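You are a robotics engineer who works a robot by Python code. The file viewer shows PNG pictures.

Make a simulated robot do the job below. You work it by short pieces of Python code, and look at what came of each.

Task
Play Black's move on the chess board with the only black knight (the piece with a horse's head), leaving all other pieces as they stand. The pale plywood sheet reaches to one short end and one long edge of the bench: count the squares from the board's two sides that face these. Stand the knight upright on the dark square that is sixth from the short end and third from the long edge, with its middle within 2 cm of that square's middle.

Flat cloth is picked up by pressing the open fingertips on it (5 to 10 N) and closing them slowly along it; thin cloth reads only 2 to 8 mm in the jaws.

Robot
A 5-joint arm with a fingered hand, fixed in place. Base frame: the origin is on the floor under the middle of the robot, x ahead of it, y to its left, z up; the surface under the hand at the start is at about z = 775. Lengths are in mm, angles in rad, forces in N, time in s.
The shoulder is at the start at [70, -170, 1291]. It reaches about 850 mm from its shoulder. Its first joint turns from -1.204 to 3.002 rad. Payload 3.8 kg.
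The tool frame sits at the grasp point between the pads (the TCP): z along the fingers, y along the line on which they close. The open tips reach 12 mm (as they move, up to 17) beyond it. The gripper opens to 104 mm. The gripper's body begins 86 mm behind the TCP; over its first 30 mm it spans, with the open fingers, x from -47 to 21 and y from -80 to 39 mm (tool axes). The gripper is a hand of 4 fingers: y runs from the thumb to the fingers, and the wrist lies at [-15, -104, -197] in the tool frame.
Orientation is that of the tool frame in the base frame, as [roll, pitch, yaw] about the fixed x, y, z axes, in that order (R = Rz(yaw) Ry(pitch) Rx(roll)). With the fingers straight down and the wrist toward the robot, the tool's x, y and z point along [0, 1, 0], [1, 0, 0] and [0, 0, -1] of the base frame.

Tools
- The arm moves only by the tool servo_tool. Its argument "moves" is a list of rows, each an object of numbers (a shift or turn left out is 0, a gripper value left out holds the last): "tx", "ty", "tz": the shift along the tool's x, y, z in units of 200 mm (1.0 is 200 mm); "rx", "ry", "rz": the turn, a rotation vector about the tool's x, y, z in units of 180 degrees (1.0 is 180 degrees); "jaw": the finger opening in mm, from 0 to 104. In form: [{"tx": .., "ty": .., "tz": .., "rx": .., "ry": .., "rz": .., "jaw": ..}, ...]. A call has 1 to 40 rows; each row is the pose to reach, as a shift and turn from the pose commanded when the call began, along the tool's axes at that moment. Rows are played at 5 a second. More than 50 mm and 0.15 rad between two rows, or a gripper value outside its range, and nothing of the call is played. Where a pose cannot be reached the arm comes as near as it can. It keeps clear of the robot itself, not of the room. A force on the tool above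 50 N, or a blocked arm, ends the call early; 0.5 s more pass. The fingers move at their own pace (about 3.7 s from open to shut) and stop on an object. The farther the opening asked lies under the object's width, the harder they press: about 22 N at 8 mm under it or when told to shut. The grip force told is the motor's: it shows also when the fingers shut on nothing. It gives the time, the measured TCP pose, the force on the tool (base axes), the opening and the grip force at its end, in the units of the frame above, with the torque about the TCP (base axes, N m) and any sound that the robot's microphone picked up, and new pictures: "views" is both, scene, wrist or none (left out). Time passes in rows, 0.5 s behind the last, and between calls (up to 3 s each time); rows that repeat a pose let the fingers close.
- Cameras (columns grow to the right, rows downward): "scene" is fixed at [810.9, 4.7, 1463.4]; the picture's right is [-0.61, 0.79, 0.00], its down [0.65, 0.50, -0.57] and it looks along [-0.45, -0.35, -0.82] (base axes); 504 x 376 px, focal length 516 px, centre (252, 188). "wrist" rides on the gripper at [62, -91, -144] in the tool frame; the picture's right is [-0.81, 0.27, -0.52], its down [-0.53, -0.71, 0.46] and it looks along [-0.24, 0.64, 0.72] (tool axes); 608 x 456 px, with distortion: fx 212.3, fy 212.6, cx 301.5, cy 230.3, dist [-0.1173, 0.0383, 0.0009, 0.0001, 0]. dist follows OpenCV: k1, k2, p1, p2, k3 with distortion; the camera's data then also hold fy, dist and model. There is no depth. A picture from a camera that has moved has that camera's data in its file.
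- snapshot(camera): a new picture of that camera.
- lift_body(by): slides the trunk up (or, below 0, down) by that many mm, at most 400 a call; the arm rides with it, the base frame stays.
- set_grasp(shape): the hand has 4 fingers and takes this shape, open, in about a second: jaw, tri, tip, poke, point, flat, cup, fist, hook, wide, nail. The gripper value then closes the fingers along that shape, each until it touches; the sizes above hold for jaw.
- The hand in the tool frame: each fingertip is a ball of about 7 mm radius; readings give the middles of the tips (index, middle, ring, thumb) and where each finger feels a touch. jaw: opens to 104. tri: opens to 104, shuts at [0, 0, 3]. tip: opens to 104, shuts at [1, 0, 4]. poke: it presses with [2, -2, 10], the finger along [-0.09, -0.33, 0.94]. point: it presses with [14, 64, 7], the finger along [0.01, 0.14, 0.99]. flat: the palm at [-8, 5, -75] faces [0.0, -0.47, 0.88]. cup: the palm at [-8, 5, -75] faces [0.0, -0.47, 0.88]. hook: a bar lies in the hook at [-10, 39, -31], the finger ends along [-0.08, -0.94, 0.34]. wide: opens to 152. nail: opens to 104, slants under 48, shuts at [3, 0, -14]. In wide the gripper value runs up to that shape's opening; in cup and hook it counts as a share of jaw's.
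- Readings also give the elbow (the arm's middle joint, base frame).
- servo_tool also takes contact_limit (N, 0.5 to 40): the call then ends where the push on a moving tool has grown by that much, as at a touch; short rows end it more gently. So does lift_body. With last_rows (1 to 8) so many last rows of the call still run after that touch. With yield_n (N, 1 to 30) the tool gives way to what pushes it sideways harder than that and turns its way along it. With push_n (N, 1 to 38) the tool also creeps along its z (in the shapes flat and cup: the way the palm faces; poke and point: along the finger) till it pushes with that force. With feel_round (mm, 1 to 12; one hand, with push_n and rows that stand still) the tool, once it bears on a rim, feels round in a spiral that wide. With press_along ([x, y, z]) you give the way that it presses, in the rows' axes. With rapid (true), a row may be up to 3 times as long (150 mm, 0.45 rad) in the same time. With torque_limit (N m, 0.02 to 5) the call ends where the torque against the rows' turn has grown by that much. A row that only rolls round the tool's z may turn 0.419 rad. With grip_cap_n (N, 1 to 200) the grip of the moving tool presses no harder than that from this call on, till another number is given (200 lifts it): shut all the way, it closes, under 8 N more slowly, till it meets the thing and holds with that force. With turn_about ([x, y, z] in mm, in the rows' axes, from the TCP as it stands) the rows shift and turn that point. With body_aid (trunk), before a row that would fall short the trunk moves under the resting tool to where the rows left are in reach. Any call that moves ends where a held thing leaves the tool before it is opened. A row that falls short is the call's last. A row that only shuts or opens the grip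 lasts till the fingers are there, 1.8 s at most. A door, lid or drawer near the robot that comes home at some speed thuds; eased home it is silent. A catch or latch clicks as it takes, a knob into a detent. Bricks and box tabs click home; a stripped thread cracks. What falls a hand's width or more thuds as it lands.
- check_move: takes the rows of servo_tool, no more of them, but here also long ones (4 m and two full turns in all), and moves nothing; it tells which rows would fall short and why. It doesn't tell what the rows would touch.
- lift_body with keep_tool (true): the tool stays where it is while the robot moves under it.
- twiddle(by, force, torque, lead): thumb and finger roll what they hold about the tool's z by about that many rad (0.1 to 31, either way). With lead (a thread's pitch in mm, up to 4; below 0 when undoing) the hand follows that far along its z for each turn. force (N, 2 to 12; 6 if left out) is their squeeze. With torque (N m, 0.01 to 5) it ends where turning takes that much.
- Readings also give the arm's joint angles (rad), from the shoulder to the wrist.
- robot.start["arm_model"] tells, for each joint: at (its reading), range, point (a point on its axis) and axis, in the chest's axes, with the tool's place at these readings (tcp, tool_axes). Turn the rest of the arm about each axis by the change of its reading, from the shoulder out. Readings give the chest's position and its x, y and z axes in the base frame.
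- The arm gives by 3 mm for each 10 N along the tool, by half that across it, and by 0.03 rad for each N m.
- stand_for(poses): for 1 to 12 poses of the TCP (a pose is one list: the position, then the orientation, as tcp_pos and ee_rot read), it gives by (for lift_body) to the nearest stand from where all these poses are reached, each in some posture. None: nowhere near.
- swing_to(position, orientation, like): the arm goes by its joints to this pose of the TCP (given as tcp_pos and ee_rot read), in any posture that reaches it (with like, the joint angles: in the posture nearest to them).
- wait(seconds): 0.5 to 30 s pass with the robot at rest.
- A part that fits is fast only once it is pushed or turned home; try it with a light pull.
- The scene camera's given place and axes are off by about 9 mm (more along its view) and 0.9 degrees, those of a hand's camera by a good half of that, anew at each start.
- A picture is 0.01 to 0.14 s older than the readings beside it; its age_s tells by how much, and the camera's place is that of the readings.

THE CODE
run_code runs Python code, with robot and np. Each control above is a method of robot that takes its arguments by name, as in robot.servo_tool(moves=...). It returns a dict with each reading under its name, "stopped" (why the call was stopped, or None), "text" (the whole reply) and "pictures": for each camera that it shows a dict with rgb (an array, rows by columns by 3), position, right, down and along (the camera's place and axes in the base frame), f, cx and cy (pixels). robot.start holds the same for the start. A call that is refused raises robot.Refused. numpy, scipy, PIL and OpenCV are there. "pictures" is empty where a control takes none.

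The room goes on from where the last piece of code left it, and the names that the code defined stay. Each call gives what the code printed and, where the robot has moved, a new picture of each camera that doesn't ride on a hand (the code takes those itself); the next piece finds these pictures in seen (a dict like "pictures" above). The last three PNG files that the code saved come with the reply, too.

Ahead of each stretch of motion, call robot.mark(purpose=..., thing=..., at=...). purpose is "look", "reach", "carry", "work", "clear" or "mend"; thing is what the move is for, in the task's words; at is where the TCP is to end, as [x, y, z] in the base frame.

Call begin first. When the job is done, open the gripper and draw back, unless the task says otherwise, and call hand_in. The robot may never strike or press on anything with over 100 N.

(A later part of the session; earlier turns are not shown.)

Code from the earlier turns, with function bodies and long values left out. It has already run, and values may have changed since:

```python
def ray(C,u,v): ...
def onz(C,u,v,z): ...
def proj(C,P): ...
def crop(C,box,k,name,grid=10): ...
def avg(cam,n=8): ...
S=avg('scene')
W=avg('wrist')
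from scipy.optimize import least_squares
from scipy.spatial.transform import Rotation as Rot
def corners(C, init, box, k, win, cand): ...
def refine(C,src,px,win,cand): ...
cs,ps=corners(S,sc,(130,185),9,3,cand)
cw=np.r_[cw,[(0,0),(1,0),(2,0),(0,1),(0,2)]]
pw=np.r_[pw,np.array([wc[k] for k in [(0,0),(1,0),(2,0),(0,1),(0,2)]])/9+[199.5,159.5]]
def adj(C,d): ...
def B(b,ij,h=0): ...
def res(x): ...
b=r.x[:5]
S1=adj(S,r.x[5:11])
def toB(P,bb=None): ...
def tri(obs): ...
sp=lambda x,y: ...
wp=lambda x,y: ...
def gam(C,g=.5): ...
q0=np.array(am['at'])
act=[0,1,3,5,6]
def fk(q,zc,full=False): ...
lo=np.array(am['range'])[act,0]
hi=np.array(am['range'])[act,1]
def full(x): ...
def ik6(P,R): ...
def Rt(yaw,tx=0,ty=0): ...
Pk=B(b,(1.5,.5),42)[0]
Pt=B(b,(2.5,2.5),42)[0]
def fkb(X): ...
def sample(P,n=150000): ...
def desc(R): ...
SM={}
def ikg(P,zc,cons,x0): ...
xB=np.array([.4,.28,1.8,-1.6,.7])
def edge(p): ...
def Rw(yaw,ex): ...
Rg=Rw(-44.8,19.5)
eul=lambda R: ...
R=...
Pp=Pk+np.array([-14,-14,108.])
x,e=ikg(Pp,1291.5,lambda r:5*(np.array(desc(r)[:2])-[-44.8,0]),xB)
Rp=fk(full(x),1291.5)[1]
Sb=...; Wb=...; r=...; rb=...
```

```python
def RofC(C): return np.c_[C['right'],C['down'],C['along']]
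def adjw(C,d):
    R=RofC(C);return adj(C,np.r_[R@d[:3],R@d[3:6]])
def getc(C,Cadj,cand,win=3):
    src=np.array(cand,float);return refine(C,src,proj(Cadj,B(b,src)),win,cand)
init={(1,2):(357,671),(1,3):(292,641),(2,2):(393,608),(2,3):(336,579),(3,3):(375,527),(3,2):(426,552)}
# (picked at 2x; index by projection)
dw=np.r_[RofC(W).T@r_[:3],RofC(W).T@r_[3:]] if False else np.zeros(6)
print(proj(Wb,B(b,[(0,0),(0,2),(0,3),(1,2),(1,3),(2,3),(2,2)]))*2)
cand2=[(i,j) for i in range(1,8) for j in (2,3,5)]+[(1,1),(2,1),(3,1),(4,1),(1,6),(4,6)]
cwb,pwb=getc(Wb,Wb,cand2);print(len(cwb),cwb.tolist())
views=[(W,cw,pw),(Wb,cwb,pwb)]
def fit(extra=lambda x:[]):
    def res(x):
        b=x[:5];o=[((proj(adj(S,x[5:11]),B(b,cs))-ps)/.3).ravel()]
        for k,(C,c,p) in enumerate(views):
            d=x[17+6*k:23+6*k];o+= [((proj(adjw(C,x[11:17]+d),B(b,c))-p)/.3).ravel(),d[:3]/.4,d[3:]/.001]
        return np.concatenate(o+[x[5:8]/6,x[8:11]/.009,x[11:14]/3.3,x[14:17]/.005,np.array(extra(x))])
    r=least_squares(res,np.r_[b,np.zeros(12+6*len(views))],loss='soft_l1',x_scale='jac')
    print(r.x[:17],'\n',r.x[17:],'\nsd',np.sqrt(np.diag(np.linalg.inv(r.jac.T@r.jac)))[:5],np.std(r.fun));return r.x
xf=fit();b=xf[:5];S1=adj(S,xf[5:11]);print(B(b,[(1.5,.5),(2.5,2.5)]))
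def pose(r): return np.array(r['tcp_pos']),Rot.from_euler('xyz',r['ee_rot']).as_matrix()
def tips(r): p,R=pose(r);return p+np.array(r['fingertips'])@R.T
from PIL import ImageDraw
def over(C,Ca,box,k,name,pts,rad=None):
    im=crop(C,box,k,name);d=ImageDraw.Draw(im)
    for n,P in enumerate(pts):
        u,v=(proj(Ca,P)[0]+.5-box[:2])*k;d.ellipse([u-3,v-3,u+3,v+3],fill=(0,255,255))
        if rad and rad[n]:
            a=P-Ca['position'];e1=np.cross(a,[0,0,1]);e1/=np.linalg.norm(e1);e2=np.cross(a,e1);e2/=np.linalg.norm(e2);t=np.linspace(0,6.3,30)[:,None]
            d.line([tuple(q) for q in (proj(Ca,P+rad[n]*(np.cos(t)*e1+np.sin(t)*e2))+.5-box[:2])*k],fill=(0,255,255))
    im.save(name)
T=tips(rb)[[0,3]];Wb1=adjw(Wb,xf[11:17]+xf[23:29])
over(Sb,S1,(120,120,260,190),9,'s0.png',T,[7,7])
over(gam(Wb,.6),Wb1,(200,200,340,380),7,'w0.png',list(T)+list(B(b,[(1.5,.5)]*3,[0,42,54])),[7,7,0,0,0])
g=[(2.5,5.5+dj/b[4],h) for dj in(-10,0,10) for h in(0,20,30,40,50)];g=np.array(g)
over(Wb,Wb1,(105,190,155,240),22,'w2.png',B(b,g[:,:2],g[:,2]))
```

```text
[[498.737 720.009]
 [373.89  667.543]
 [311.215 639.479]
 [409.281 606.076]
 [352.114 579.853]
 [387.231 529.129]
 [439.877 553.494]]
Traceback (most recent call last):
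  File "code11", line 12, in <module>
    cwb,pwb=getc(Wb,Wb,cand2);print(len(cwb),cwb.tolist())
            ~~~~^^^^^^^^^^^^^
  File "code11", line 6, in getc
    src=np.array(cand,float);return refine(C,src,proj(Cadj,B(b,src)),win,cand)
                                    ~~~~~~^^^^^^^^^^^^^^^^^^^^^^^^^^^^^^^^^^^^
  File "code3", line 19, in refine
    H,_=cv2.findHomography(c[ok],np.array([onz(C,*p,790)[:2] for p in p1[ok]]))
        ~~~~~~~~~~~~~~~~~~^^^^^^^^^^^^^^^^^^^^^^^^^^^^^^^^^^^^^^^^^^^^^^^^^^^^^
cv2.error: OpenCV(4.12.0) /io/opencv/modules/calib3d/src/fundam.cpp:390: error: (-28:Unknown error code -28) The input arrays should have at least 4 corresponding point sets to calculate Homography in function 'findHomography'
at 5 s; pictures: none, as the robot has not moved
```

```python
init={(0,0):(485,725),(0,2):(357,671),(0,3):(292,641),(1,2):(393,608),(1,3):(336,579),(2,3):(375,527),(2,2):(426,552),(1,5):(222,524),(0,5):(163,584)}
cwb,pwb=corners(Wb,init,(0,0),2,3,cand2);print(len(cwb),cwb.tolist())
views=[(W,cw,pw),(Wb,cwb,pwb)]
def pose(r): return np.array(r['tcp_pos']),Rot.from_euler('xyz',r['ee_rot']).as_matrix()
def tips(r): p,R=pose(r);return p+np.array(r['fingertips'])@R.T
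for C,r_ in((W,robot.start),(Wb,rb)):
    p,R=pose(r_);print(R.T@(C['position']-p),(R.T@RofC(C)).T.ravel())
def fit(extra=lambda x:[],k_=1):
    def res(x):
        b=x[:5];o=[((proj(adj(S,x[5:11]),B(b,cs))-ps)/.3).ravel()]
        for k,(C,c,p) in enumerate(views):
            d=x[17+6*k:23+6*k];o+= [((proj(adjw(C,x[11:17]+d),B(b,c))-p)/.3).ravel(),d[:3]/.4,d[3:]/.001]
        return np.concatenate(o+[x[5:8]/6/k_,x[8:11]/.009/k_,x[11:14]/3.3/k_,x[14:17]/.005/k_,np.array(extra(x))])
    r=least_squares(res,np.r_[b,np.zeros(12+6*len(views))],x_scale='jac')
    print(r.x[:17],'\n',r.x[17:],'\nsd',np.sqrt(np.diag(np.linalg.inv(r.jac.T@r.jac)))[:5],np.std(r.fun),np.abs(r.fun).max());return r.x
xf=fit(k_=5);print(B(xf[:5],[(1.5,.5),(2.5,2.5)]))
xf=fit();b=xf[:5];S1=adj(S,xf[5:11]);print(B(b,[(1.5,.5),(2.5,2.5)]))
from PIL import ImageDraw
def over(C,Ca,box,k,name,pts,rad=None):
    im=crop(C,box,k,name);d=ImageDraw.Draw(im)
    for n,P in enumerate(pts):
        u,v=(proj(Ca,P)[0]+.5-box[:2])*k;d.ellipse([u-3,v-3,u+3,v+3],fill=(0,255,255))
        if rad and rad[n]:
            a=P-Ca['position'];e1=np.cross(a,[0,0,1]);e1/=np.linalg.norm(e1);e2=np.cross(a,e1);e2/=np.linalg.norm(e2);t=np.linspace(0,6.3,30)[:,None]
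            d.line([tuple(q) for q in (proj(Ca,P+rad[n]*(np.cos(t)*e1+np.sin(t)*e2))+.5-box[:2])*k],fill=(0,255,255))
    im.save(name)
T=tips(rb)[[0,3]];Wb1=adjw(Wb,xf[11:17]+xf[23:29])
over(Sb,S1,(120,120,260,190),9,'s0.png',T,[7,7])
over(gam(Wb,.6),Wb1,(200,200,340,380),7,'w0.png',list(T)+list(B(b,[(1.5,.5)]*3,[0,42,54])),[7,7,0,0,0])
g=[(2.5,5.5+dj/b[4],h) for dj in(-10,0,10) for h in(0,20,30,40,50)];g=np.array(g)
over(Wb,Wb1,(105,190,155,240),22,'w2.png',B(b,g[:,:2],g[:,2]))
```

```text
24 [[1.0, 2.0], [1.0, 3.0], [1.0, 5.0], [2.0, 2.0], [2.0, 3.0], [2.0, 5.0], [3.0, 3.0], [3.0, 5.0], [4.0, 2.0], [4.0, 3.0], [5.0, 2.0], [5.0, 3.0], [5.0, 5.0], [6.0, 2.0], [6.0, 3.0], [6.0, 5.0], [7.0, 2.0], [7.0, 3.0], [7.0, 5.0], [1.0, 1.0], [3.0, 1.0], [4.0, 1.0], [1.0, 6.0], [4.0, 6.0]]
[  62.376  -92.372 -142.608] [-0.812  0.274 -0.516 -0.531 -0.714  0.456 -0.243  0.645  0.725]
[  61.847  -91.931 -143.034] [-0.811  0.273 -0.517 -0.531 -0.714  0.455 -0.245  0.644  0.725]
[ 510.263 -248.874  803.207   -0.785   40.712   -2.116    7.576   -4.88    -0.004   -0.007   -0.002    7.02    -5.871    3.742   -0.001    0.007
   -0.001] 
 [ 0.005 -0.011 -0.016 -0.     0.001  0.    -0.001  0.008  0.018  0.    -0.001 -0.   ] 
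sd [ 5.153  4.002 16.173  0.013  0.921] 0.5879642560390747 2.0985378369405794
[[ 567.843 -277.652  803.207]
 [ 654.202 -248.85   803.207]]
[ 510.116 -247.419  799.837   -0.783   41.028   -0.196    9.53    -1.618   -0.      -0.007   -0.001    5.155   -4.463    3.478    0.001    0.005
   -0.003] 
 [-0.02  -0.104 -0.058 -0.     0.001  0.     0.096  0.039  0.109  0.    -0.    -0.001] 
sd [1.484 1.468 4.146 0.004 0.32 ] 0.6421802758956879 2.147108234302569
[[ 568.215 -276.277  799.837]
 [ 655.173 -247.034  799.837]]
at 5 s; pictures: s0.png, w0.png, w2.png
```

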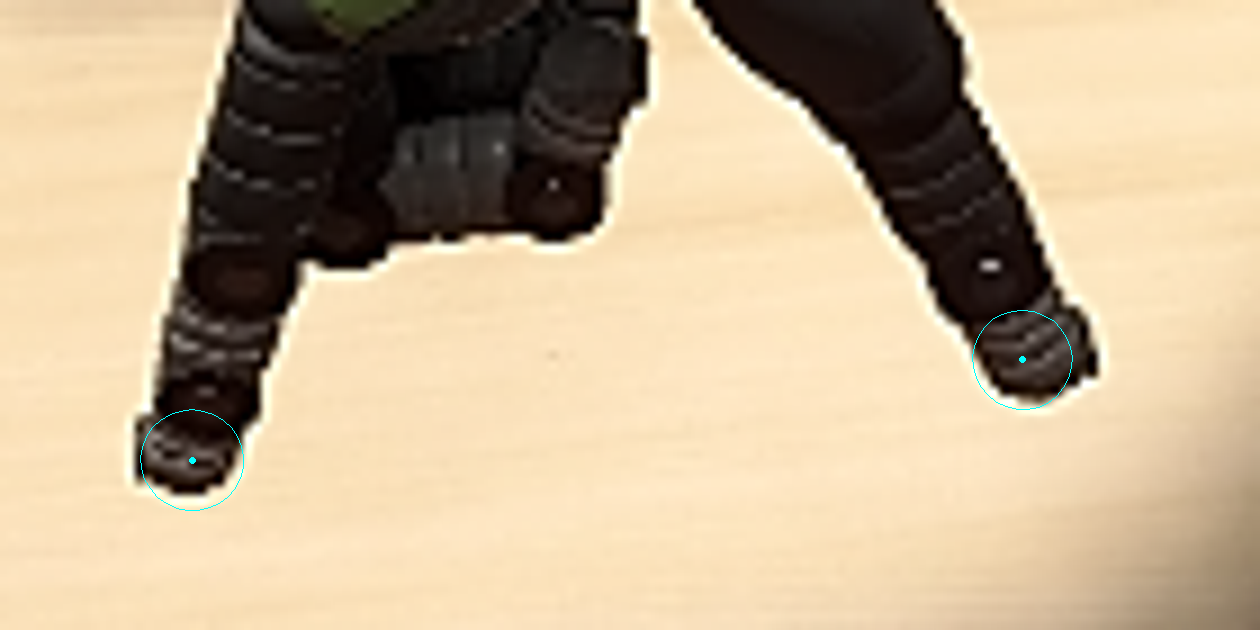

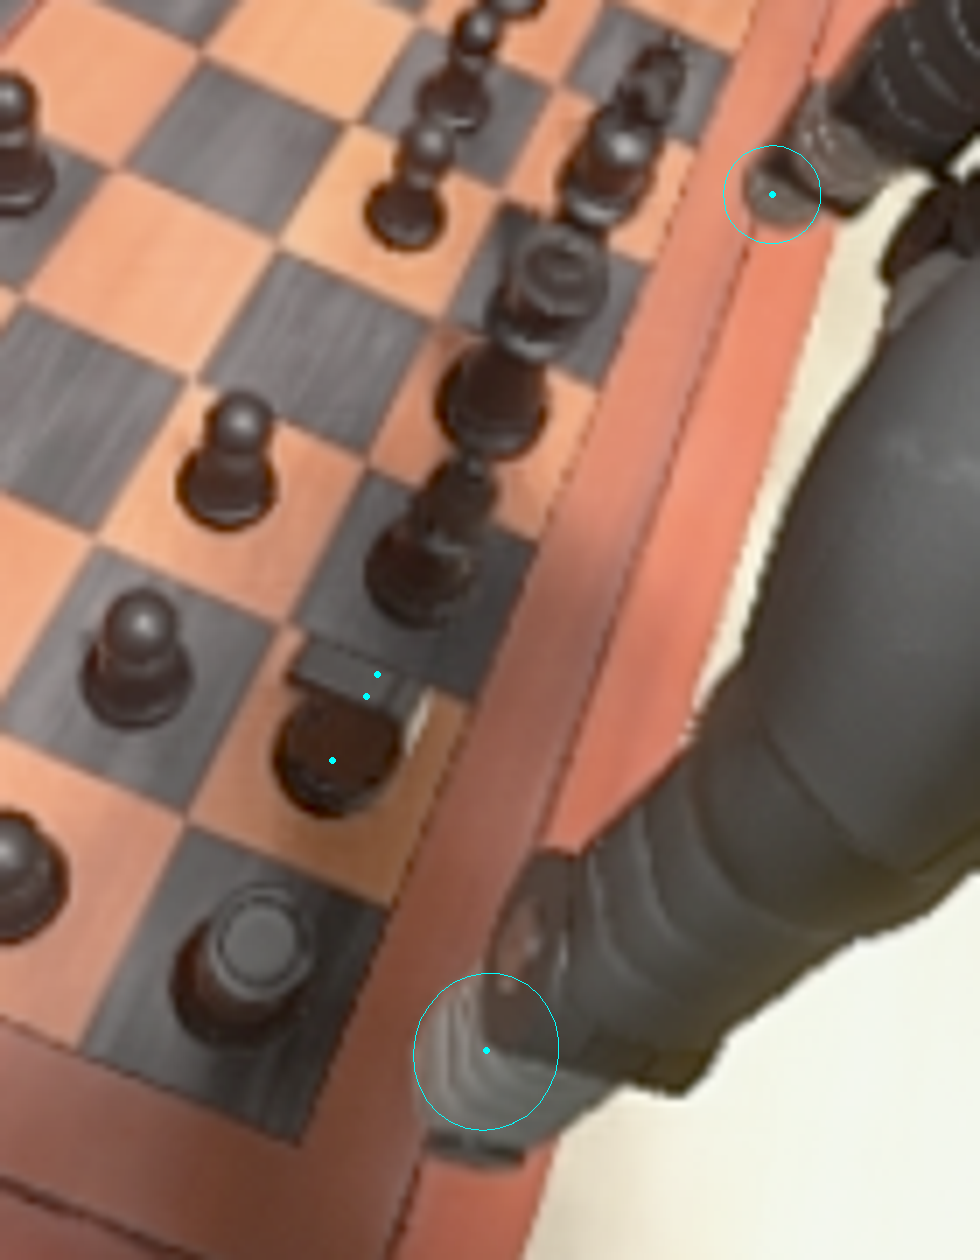

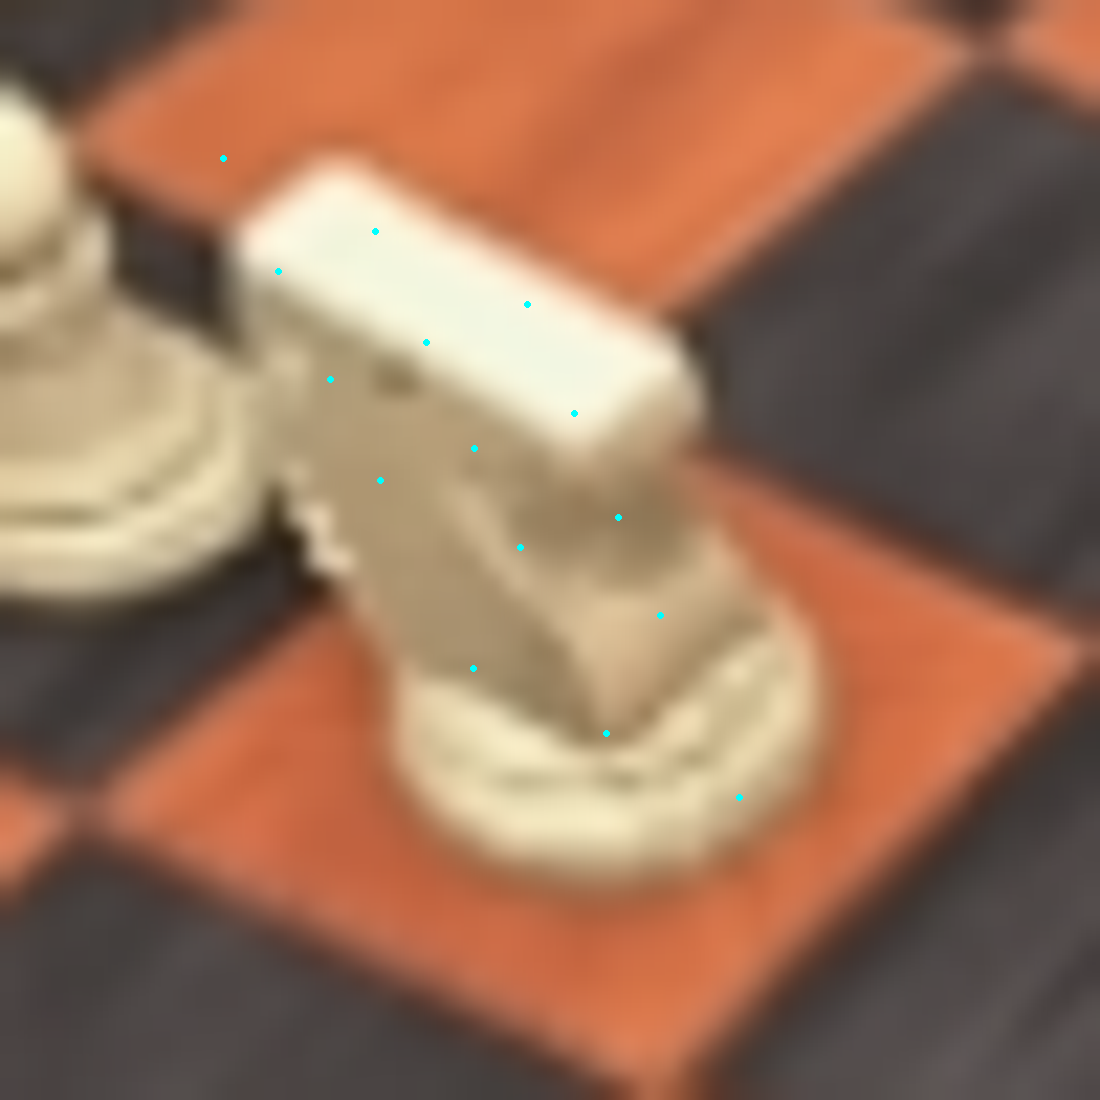

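```python
cmd=[Pp.copy(),Rp.copy()]
def rows(path):
    p0,R0_=cmd;out=[]
    for P,R,j in path:
        t=R0_.T@(P-p0)/200;w=Rot.from_matrix(R0_.T@R).as_rotvec()/np.pi
        d=dict(zip(('tx','ty','tz','rx','ry','rz'),map(float,np.r_[t,w])))
        if j is not None:d['jaw']=float(j)
        out.append(d)
    return out
def go(path,**k):
    r=robot.servo_tool(moves=rows(path),**k);print(r['text'])
    cmd[:]=list(pose(r)) if r['stopped'] else [path[-1][0].copy(),path[-1][1].copy()]
    return r
def Rfor(P,zc=1291.5):
    x,e=ikg(P,zc,lambda r:5*(np.array(desc(r)[:2])-[-44.8,0]),xB);assert e<.1;return fk(full(x),zc)[1]
Pg=B(b,(1.5,.5-3.5/b[4]),41)[0]
P1=Pg+np.array([-2,-2,42.])
path=[]
for s_ in np.linspace(0,1,12)[1:]:
    u=s_*s_*(3-2*s_);P=Pp+(P1-Pp)*u;path.append((P,Rfor(P),28))
print(robot.check_move(moves=rows(path))['text'])
robot.mark(purpose='reach',thing='black knight',at=[float(v) for v in Pg])
rc=go(path);print(P1,np.round(desc(pose(rc)[1]),1))
Wc=avg('wrist');Sc=avg('scene')
Wc1=adjw(Wc,xf[11:17]);cwc,pwc=getc(Wc,Wc1,cand2,4);print(len(cwc))
views.append((Wc,cwc,pwc));xf=fit();b=xf[:5];S1=adj(S,xf[5:11]);print(B(b,[(1.5,.5),(2.5,2.5)]))
Wc1=adjw(Wc,xf[11:17]+xf[-6:]);T=tips(rc)[[0,3]]
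over(Sc,S1,(130,110,260,260),8,'s0.png',T,[7,7])
over(gam(Wc,.6),Wc1,(200,200,340,380),7,'w0.png',list(T)+list(B(b,[(1.5,.5)]*3,[0,38,50])),[7,7,0,0,0])
```

```text
every row is in reach
fingertips at the last pose, as now bent (base frame): [[606.0, -320.0, 881.0], [545.0, -294.0, 925.0], [531.0, -304.0, 928.0], [522.0, -238.0, 881.0]]
t: 7.9
tcp_pos: [563.8, -279.8, 882.6]
ee_rot: [3.138, -0.3, 0.792]
wrist_force: [0.9, -0.5, -0.2]
torque: [0.01, -0.01, 0.0]
width: 30.8
gripper_force: 0.1
shape: tip
fingertips: [[-0.2, 20.5, 3.7], [-8.7, -4.9, -47.0], [-25.1, -6.7, -55.6], [0.7, -22.1, 2.8]]
joint angles: [0.211, 0.29, 0.0, 1.778, 0.0, -1.344, 0.915]
elbow: [169.0, -267.2, 979.2]
joints allow a turn about the tool's z of: [0.0, 0.0]
trunk travel left (down, up): [-743.0, 197.0]
chest position: [-0.5, -1.6, 1291.5]
chest axes: [[1.0, 0.0, 0.0], [0.0, 1.0, 0.0002], [0.0, -0.0002, 1.0]]
[ 563.747 -280.758  882.837] [-44.7   0.2  17.2  17.2]
24
[ 510.116 -247.318  796.311   -0.783   41.271    1.388   10.828   -1.046   -0.      -0.007   -0.001    3.72    -2.762    4.146    0.002    0.005
   -0.002] 
 [-0.025 -0.069 -0.027 -0.     0.001  0.     0.434 -0.171  0.483  0.     0.001 -0.    -0.354  0.199 -0.394  0.    -0.001 -0.   ] 
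sd [1.368 1.128 3.275 0.004 0.232] 0.673515453160093 2.2268426482037285
[[ 568.547 -276.372  796.311]
 [ 656.032 -246.995  796.311]]
at 8 s; pictures: scene, s0.png, w0.png
```

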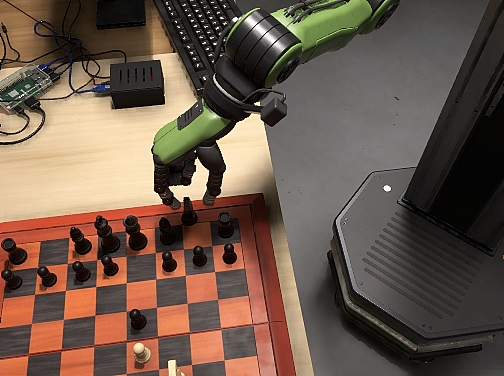

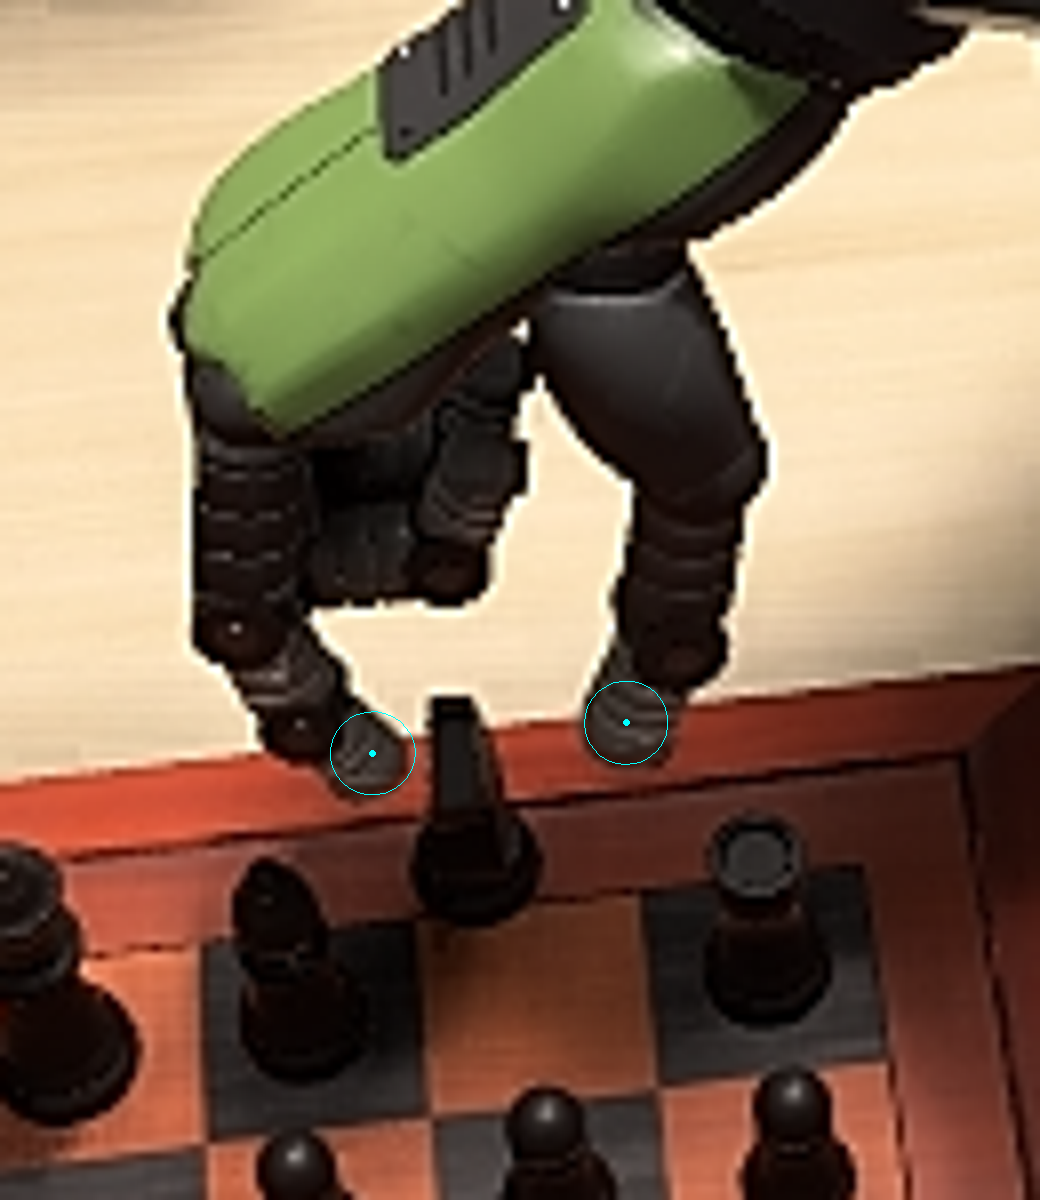

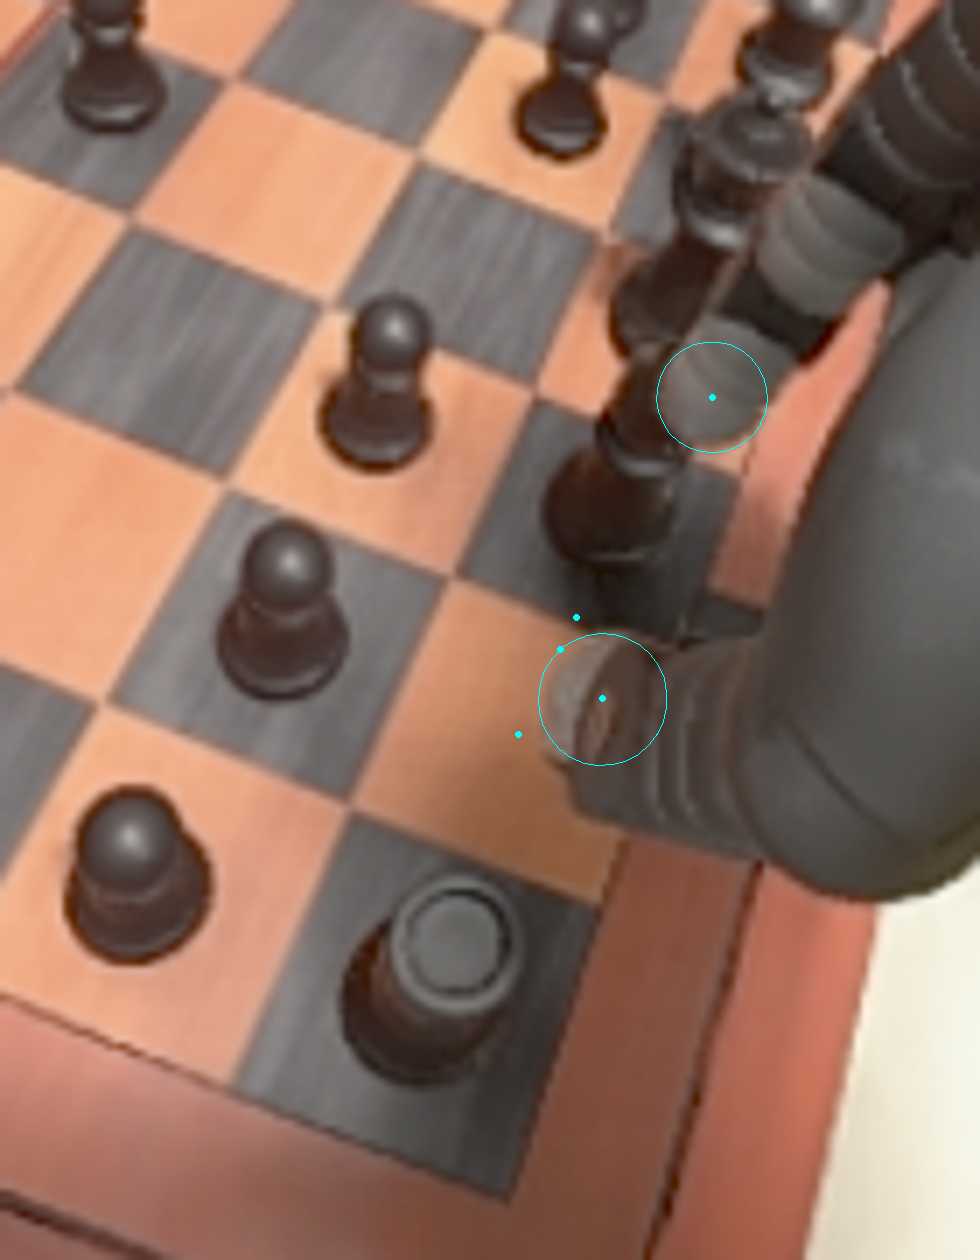

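```python
Sd=avg('scene');Wd=avg('wrist')
print(np.abs(Sd['rgb'].astype(int)-Sc['rgb'])[185:235,175:205].max())
crop(gam(Sd),(160,180,240,255),16,'s2.png');crop(gam(S),(160,180,240,255),16,'s1.png');crop(gam(Wd,.4),(265,265,335,325),16,'w3.png')
for h in (4,):
    print('old base',toB(onz(S1,*sp(600,443),b[2]+h)),'new',toB(onz(S1,476/8+129.5,868/8+109.5,b[2]+h)))
print('old top',toB(onz(S1,*sp(573,257),b[2]+50)),'new',toB(onz(S1,452/8+129.5,697/8+109.5,b[2]+50)))
print(toB(T))
```

```text
2
old base [62.285 20.382  4.   ] new [70.878 -7.885  4.   ]
old top [61.628 13.169 50.   ] new [ 69.797 -15.747  50.   ]
[[81.47  15.827 82.765]
 [38.865 16.28  83.745]]
at 8 s; pictures: s2.png, s1.png, w3.png
```

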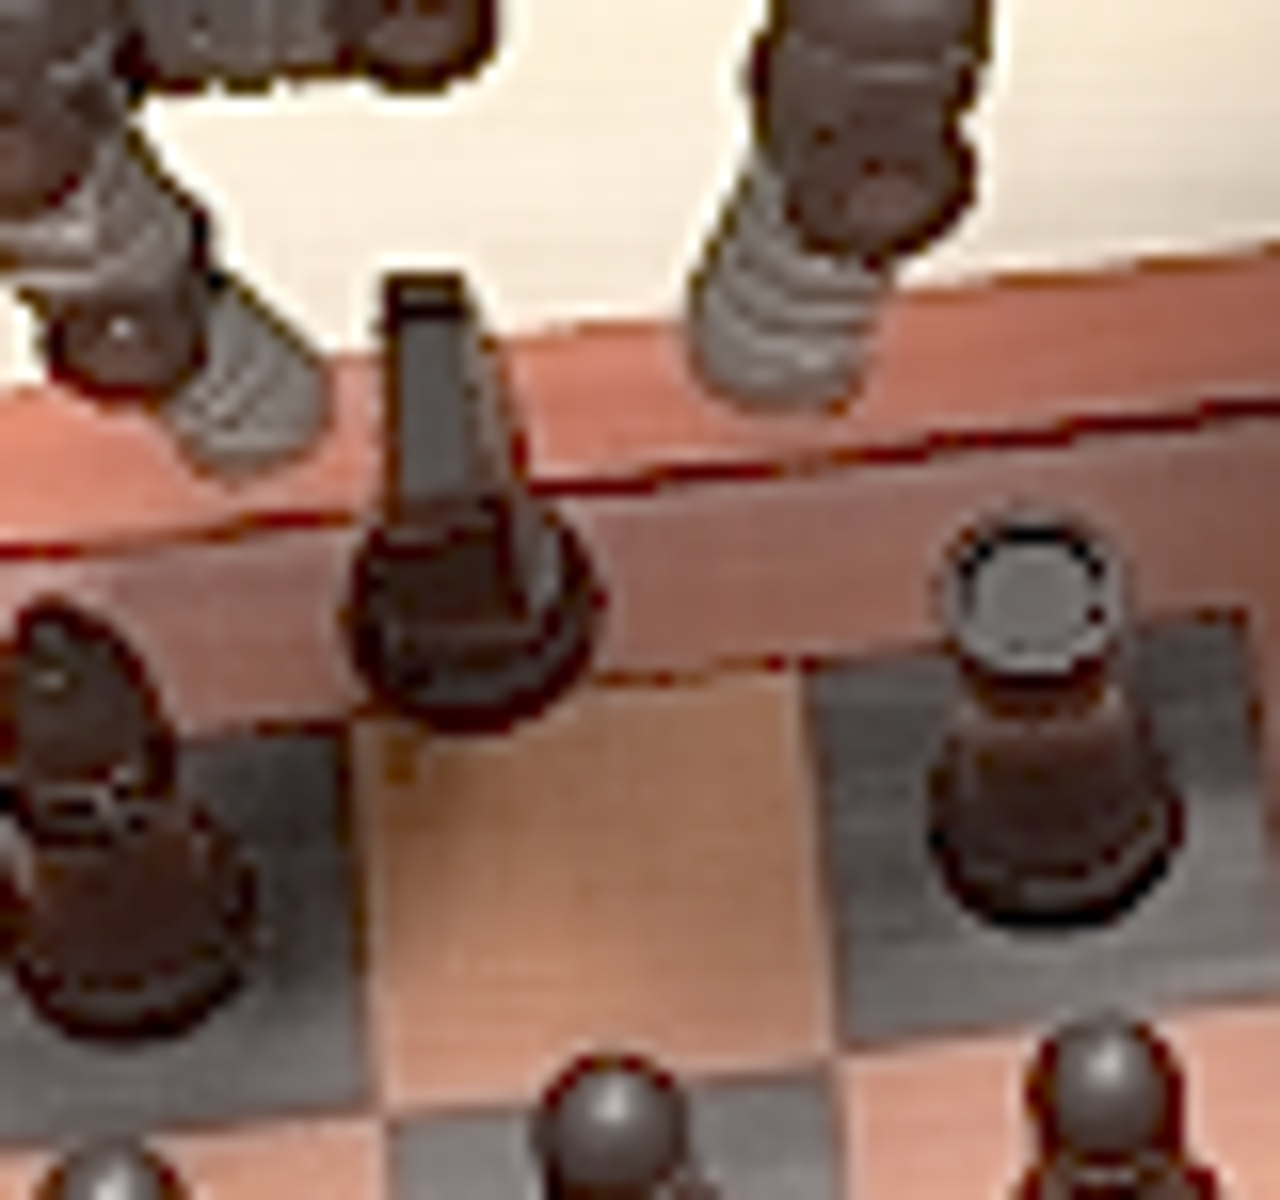

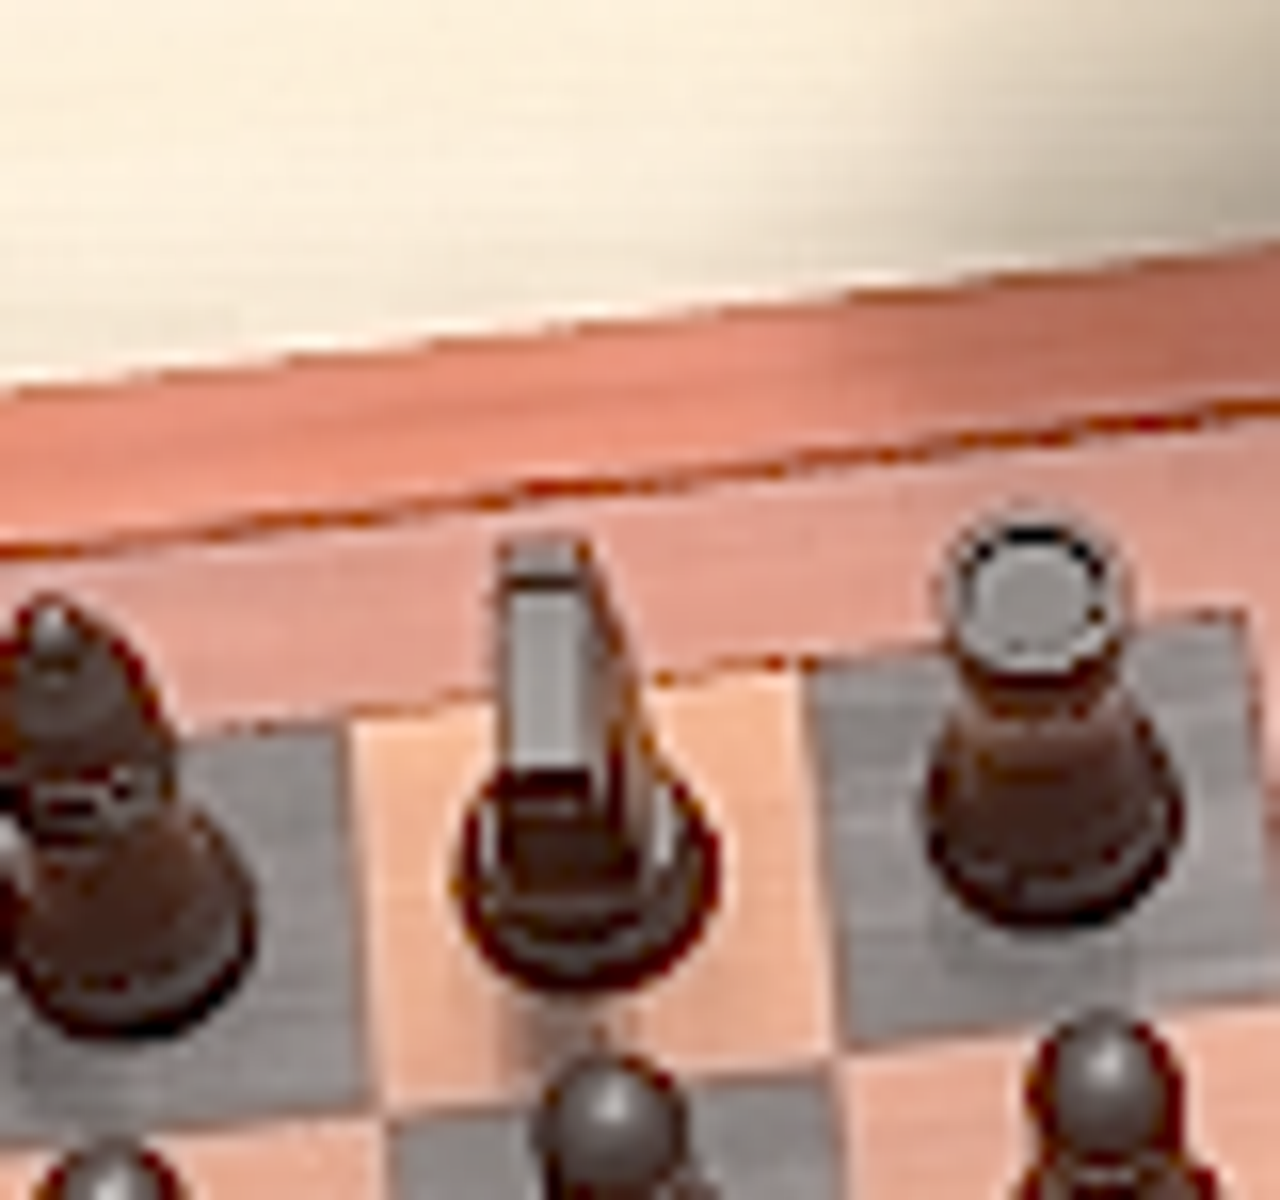

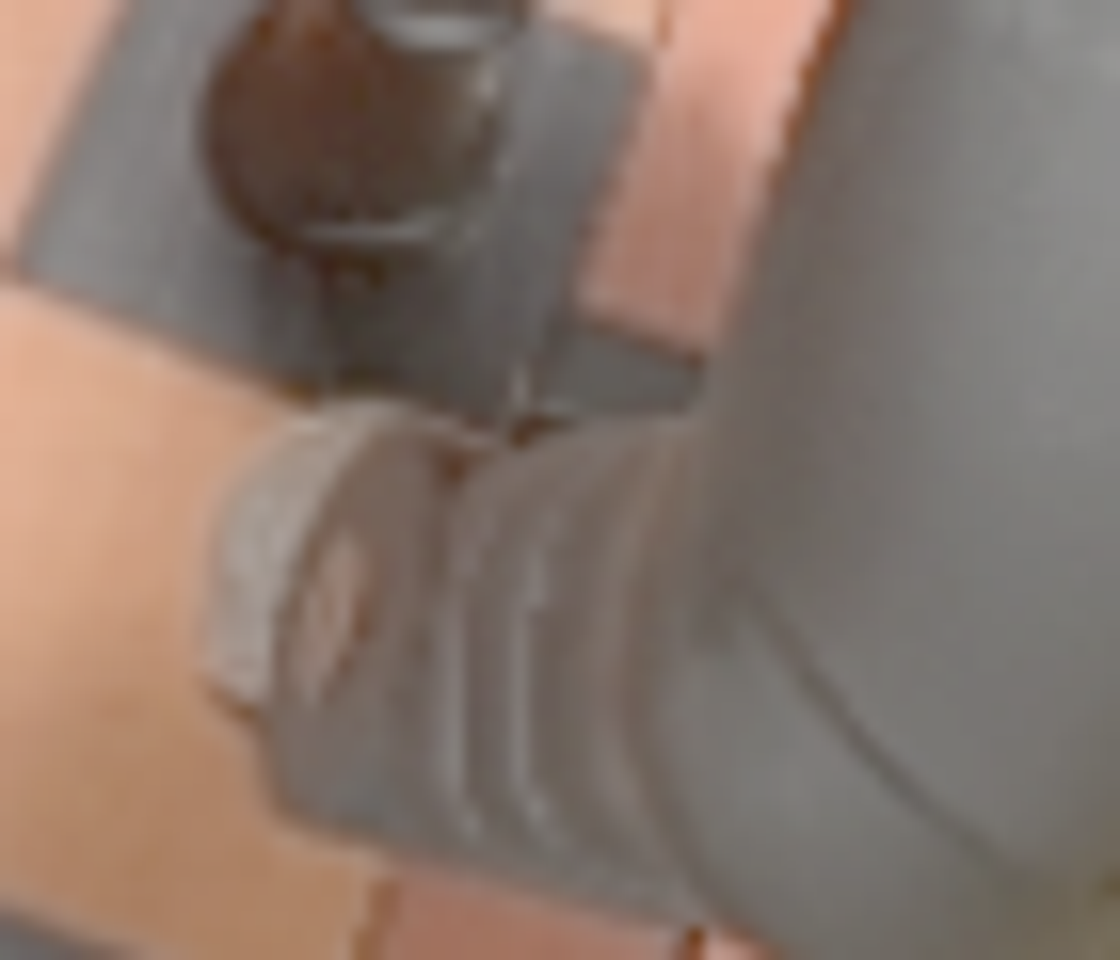

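```python
def Bm(i,j,h): return B(b,(i/b[4],j/b[4]),h)[0]
off=np.array([.5,-.5,3.5])
G=Bm(70.4,-10.7,37.5);Pg=G-Rfor(G)@off
A0=cmd[0].copy();A1=np.r_[Pg[:2],A0[2]];A2=np.r_[Pg[:2],A0[2]-8]
path=[]
for s_ in np.linspace(0,1,9)[1:]:
    u=.5*s_+.5*s_*s_*(3-2*s_);P=(1-u)**3*A0+3*u*(1-u)**2*A1+3*u*u*(1-u)*A2+u**3*Pg;path.append((P,Rfor(P),None));print(toB(P))
robot.mark(purpose='reach',thing='black knight',at=[float(v) for v in Pg])
rd=go(path);T=tips(rd)[[0,3]];print(Pg,np.round(desc(pose(rd)[1]),1),toB(T))
Wd=avg('wrist');Sd=avg('scene');Wd1=adjw(Wd,xf[11:17])
over(gam(Sd,.6),S1,(145,160,245,250),12,'s0.png',list(T)+[G],[7,7,0])
over(gam(Wd,.5),Wd1,(240,230,330,330),12,'w0.png',list(T)+[G],[7,7,0])
```

```text
[63.752  8.073 86.343]
[66.195  1.187 85.353]
[68.296 -4.737 82.758]
[69.739 -8.805 77.804]
[ 70.517 -10.999  70.153]
[ 70.824 -11.863  60.268]
[ 70.896 -12.067  49.653]
[ 70.902 -12.083  40.754]
t: 10.0
tcp_pos: [551.9, -305.9, 837.8]
ee_rot: [-3.141, -0.247, 0.79]
wrist_force: [-0.1, 0.4, 0.3]
torque: [0.02, 0.01, 0.0]
width: 30.8
gripper_force: 0.1
shape: tip
fingertips: [[-0.2, 20.5, 3.7], [-8.7, -4.9, -47.0], [-25.1, -6.7, -55.6], [0.7, -22.1, 2.8]]
joint angles: [0.166, 0.321, 0.0, 1.674, 0.0, -1.232, 0.911]
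elbow: [152.7, -277.8, 977.2]
joints allow a turn about the tool's z of: [0.0, 0.0]
trunk travel left (down, up): [-743.0, 197.0]
chest position: [-0.5, -1.7, 1291.5]
chest axes: [[1.0, 0.0, 0.0], [0.0, 1.0, 0.0002], [0.0, -0.0002, 1.0]]
[ 551.838 -305.905  837.065] [-44.7  -0.   14.2  14.2] [[ 91.439 -11.273  37.84 ]
 [ 48.838 -10.728  38.958]]
at 10 s; pictures: scene, s0.png, w0.png
```

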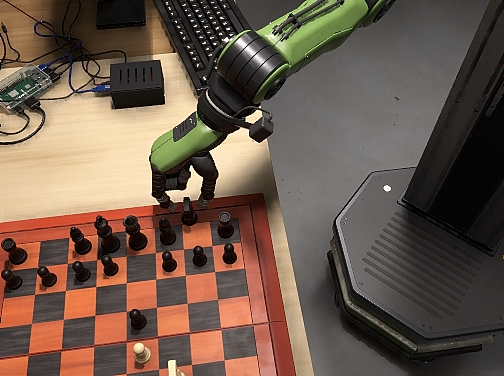

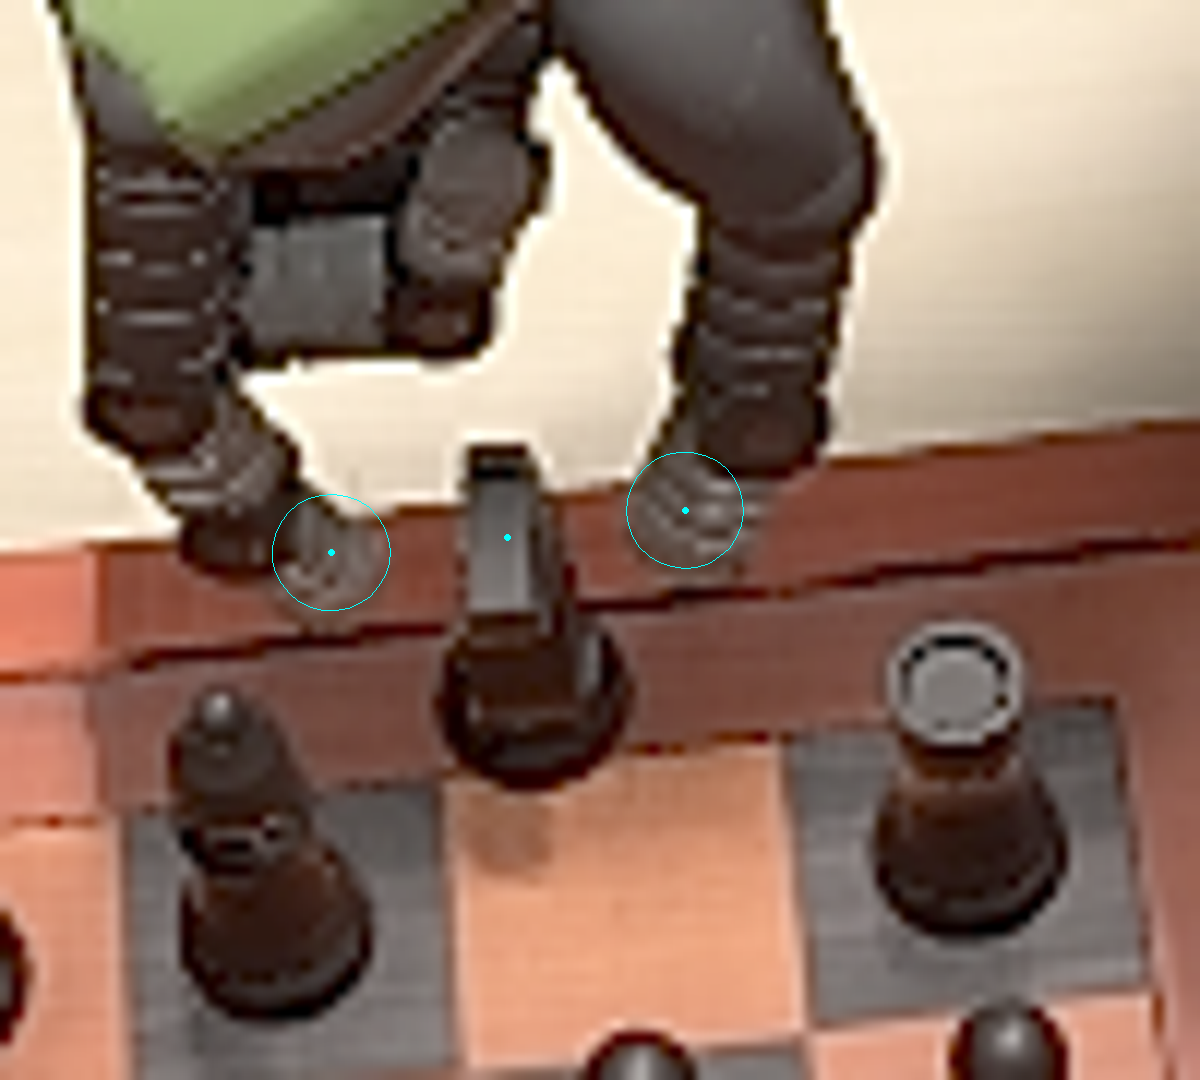

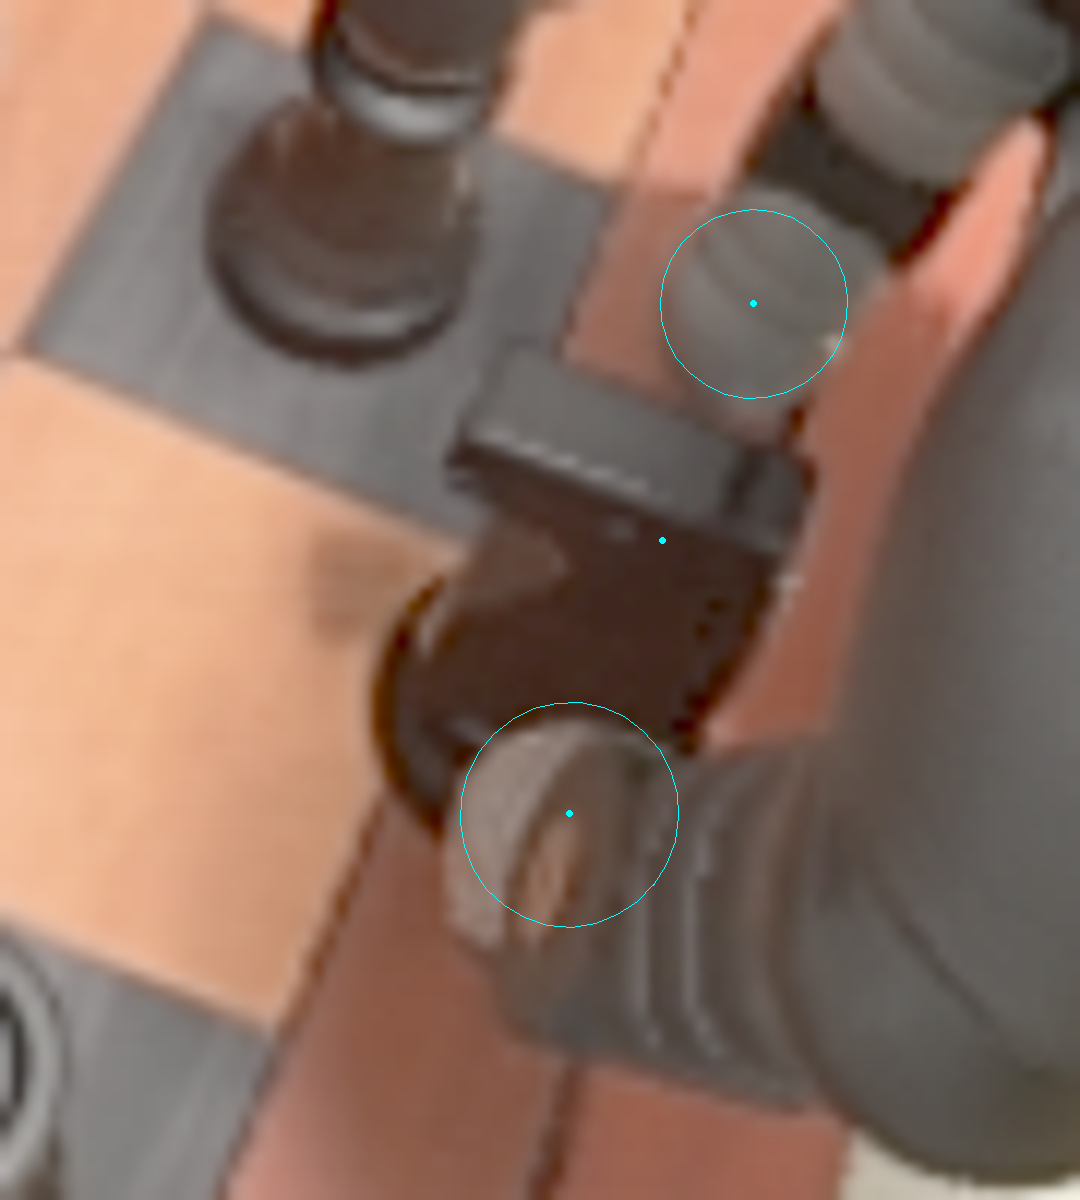

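```python
re_=go([(cmd[0],cmd[1],0)],grip_cap_n=7.5)
def look(r,sbox,k=10):
    T=tips(r)[[0,3]];print(toB(T),np.round(desc(pose(r)[1]),1))
    Wd=avg('wrist',5);Sd=avg('scene',5)
    over(gam(Sd,.6),S1,sbox,k,'s0.png',list(T),[7,7]);over(gam(Wd,.5),adjw(Wd,xf[11:17]),(240,230,330,330),12,'w0.png',list(T),[7,7]);return Sd,Wd
Se,We=look(re_,(145,160,245,250),12)
```

```text
t: 12.1
tcp_pos: [551.8, -306.3, 837.3]
ee_rot: [-3.141, -0.247, 0.79]
wrist_force: [-0.3, 0.0, 0.7]
mean force: [0.03, 0.1, -0.09]
torque: [-0.02, -0.01, 0.0]
width: 10.5
gripper_force: 7.1
shape: tip
fingertips: [[1.2, 10.5, 3.9], [-8.5, -3.9, -52.6], [-24.9, -7.0, -59.9], [-0.5, -12.1, 1.9]]
touch: [[1.2, 6.3, 3.9], -, -, [0.2, -6.5, 3.2]]
joint angles: [0.166, 0.321, 0.0, 1.672, 0.0, -1.229, 0.911]
elbow: [151.0, -277.8, 979.8]
joints allow a turn about the tool's z of: [0.0, 0.0]
trunk travel left (down, up): [-743.0, 197.0]
chest position: [-0.5, -1.6, 1291.5]
chest axes: [[1.0, 0.0, 0.0], [0.0, 1.0, 0.0002], [0.0, -0.0002, 1.0]]
[[ 81.647 -10.246  37.495]
 [ 59.053 -12.44   39.031]] [-44.7  -0.   14.2  14.2]
at 12 s; pictures: scene, s0.png, w0.png
```

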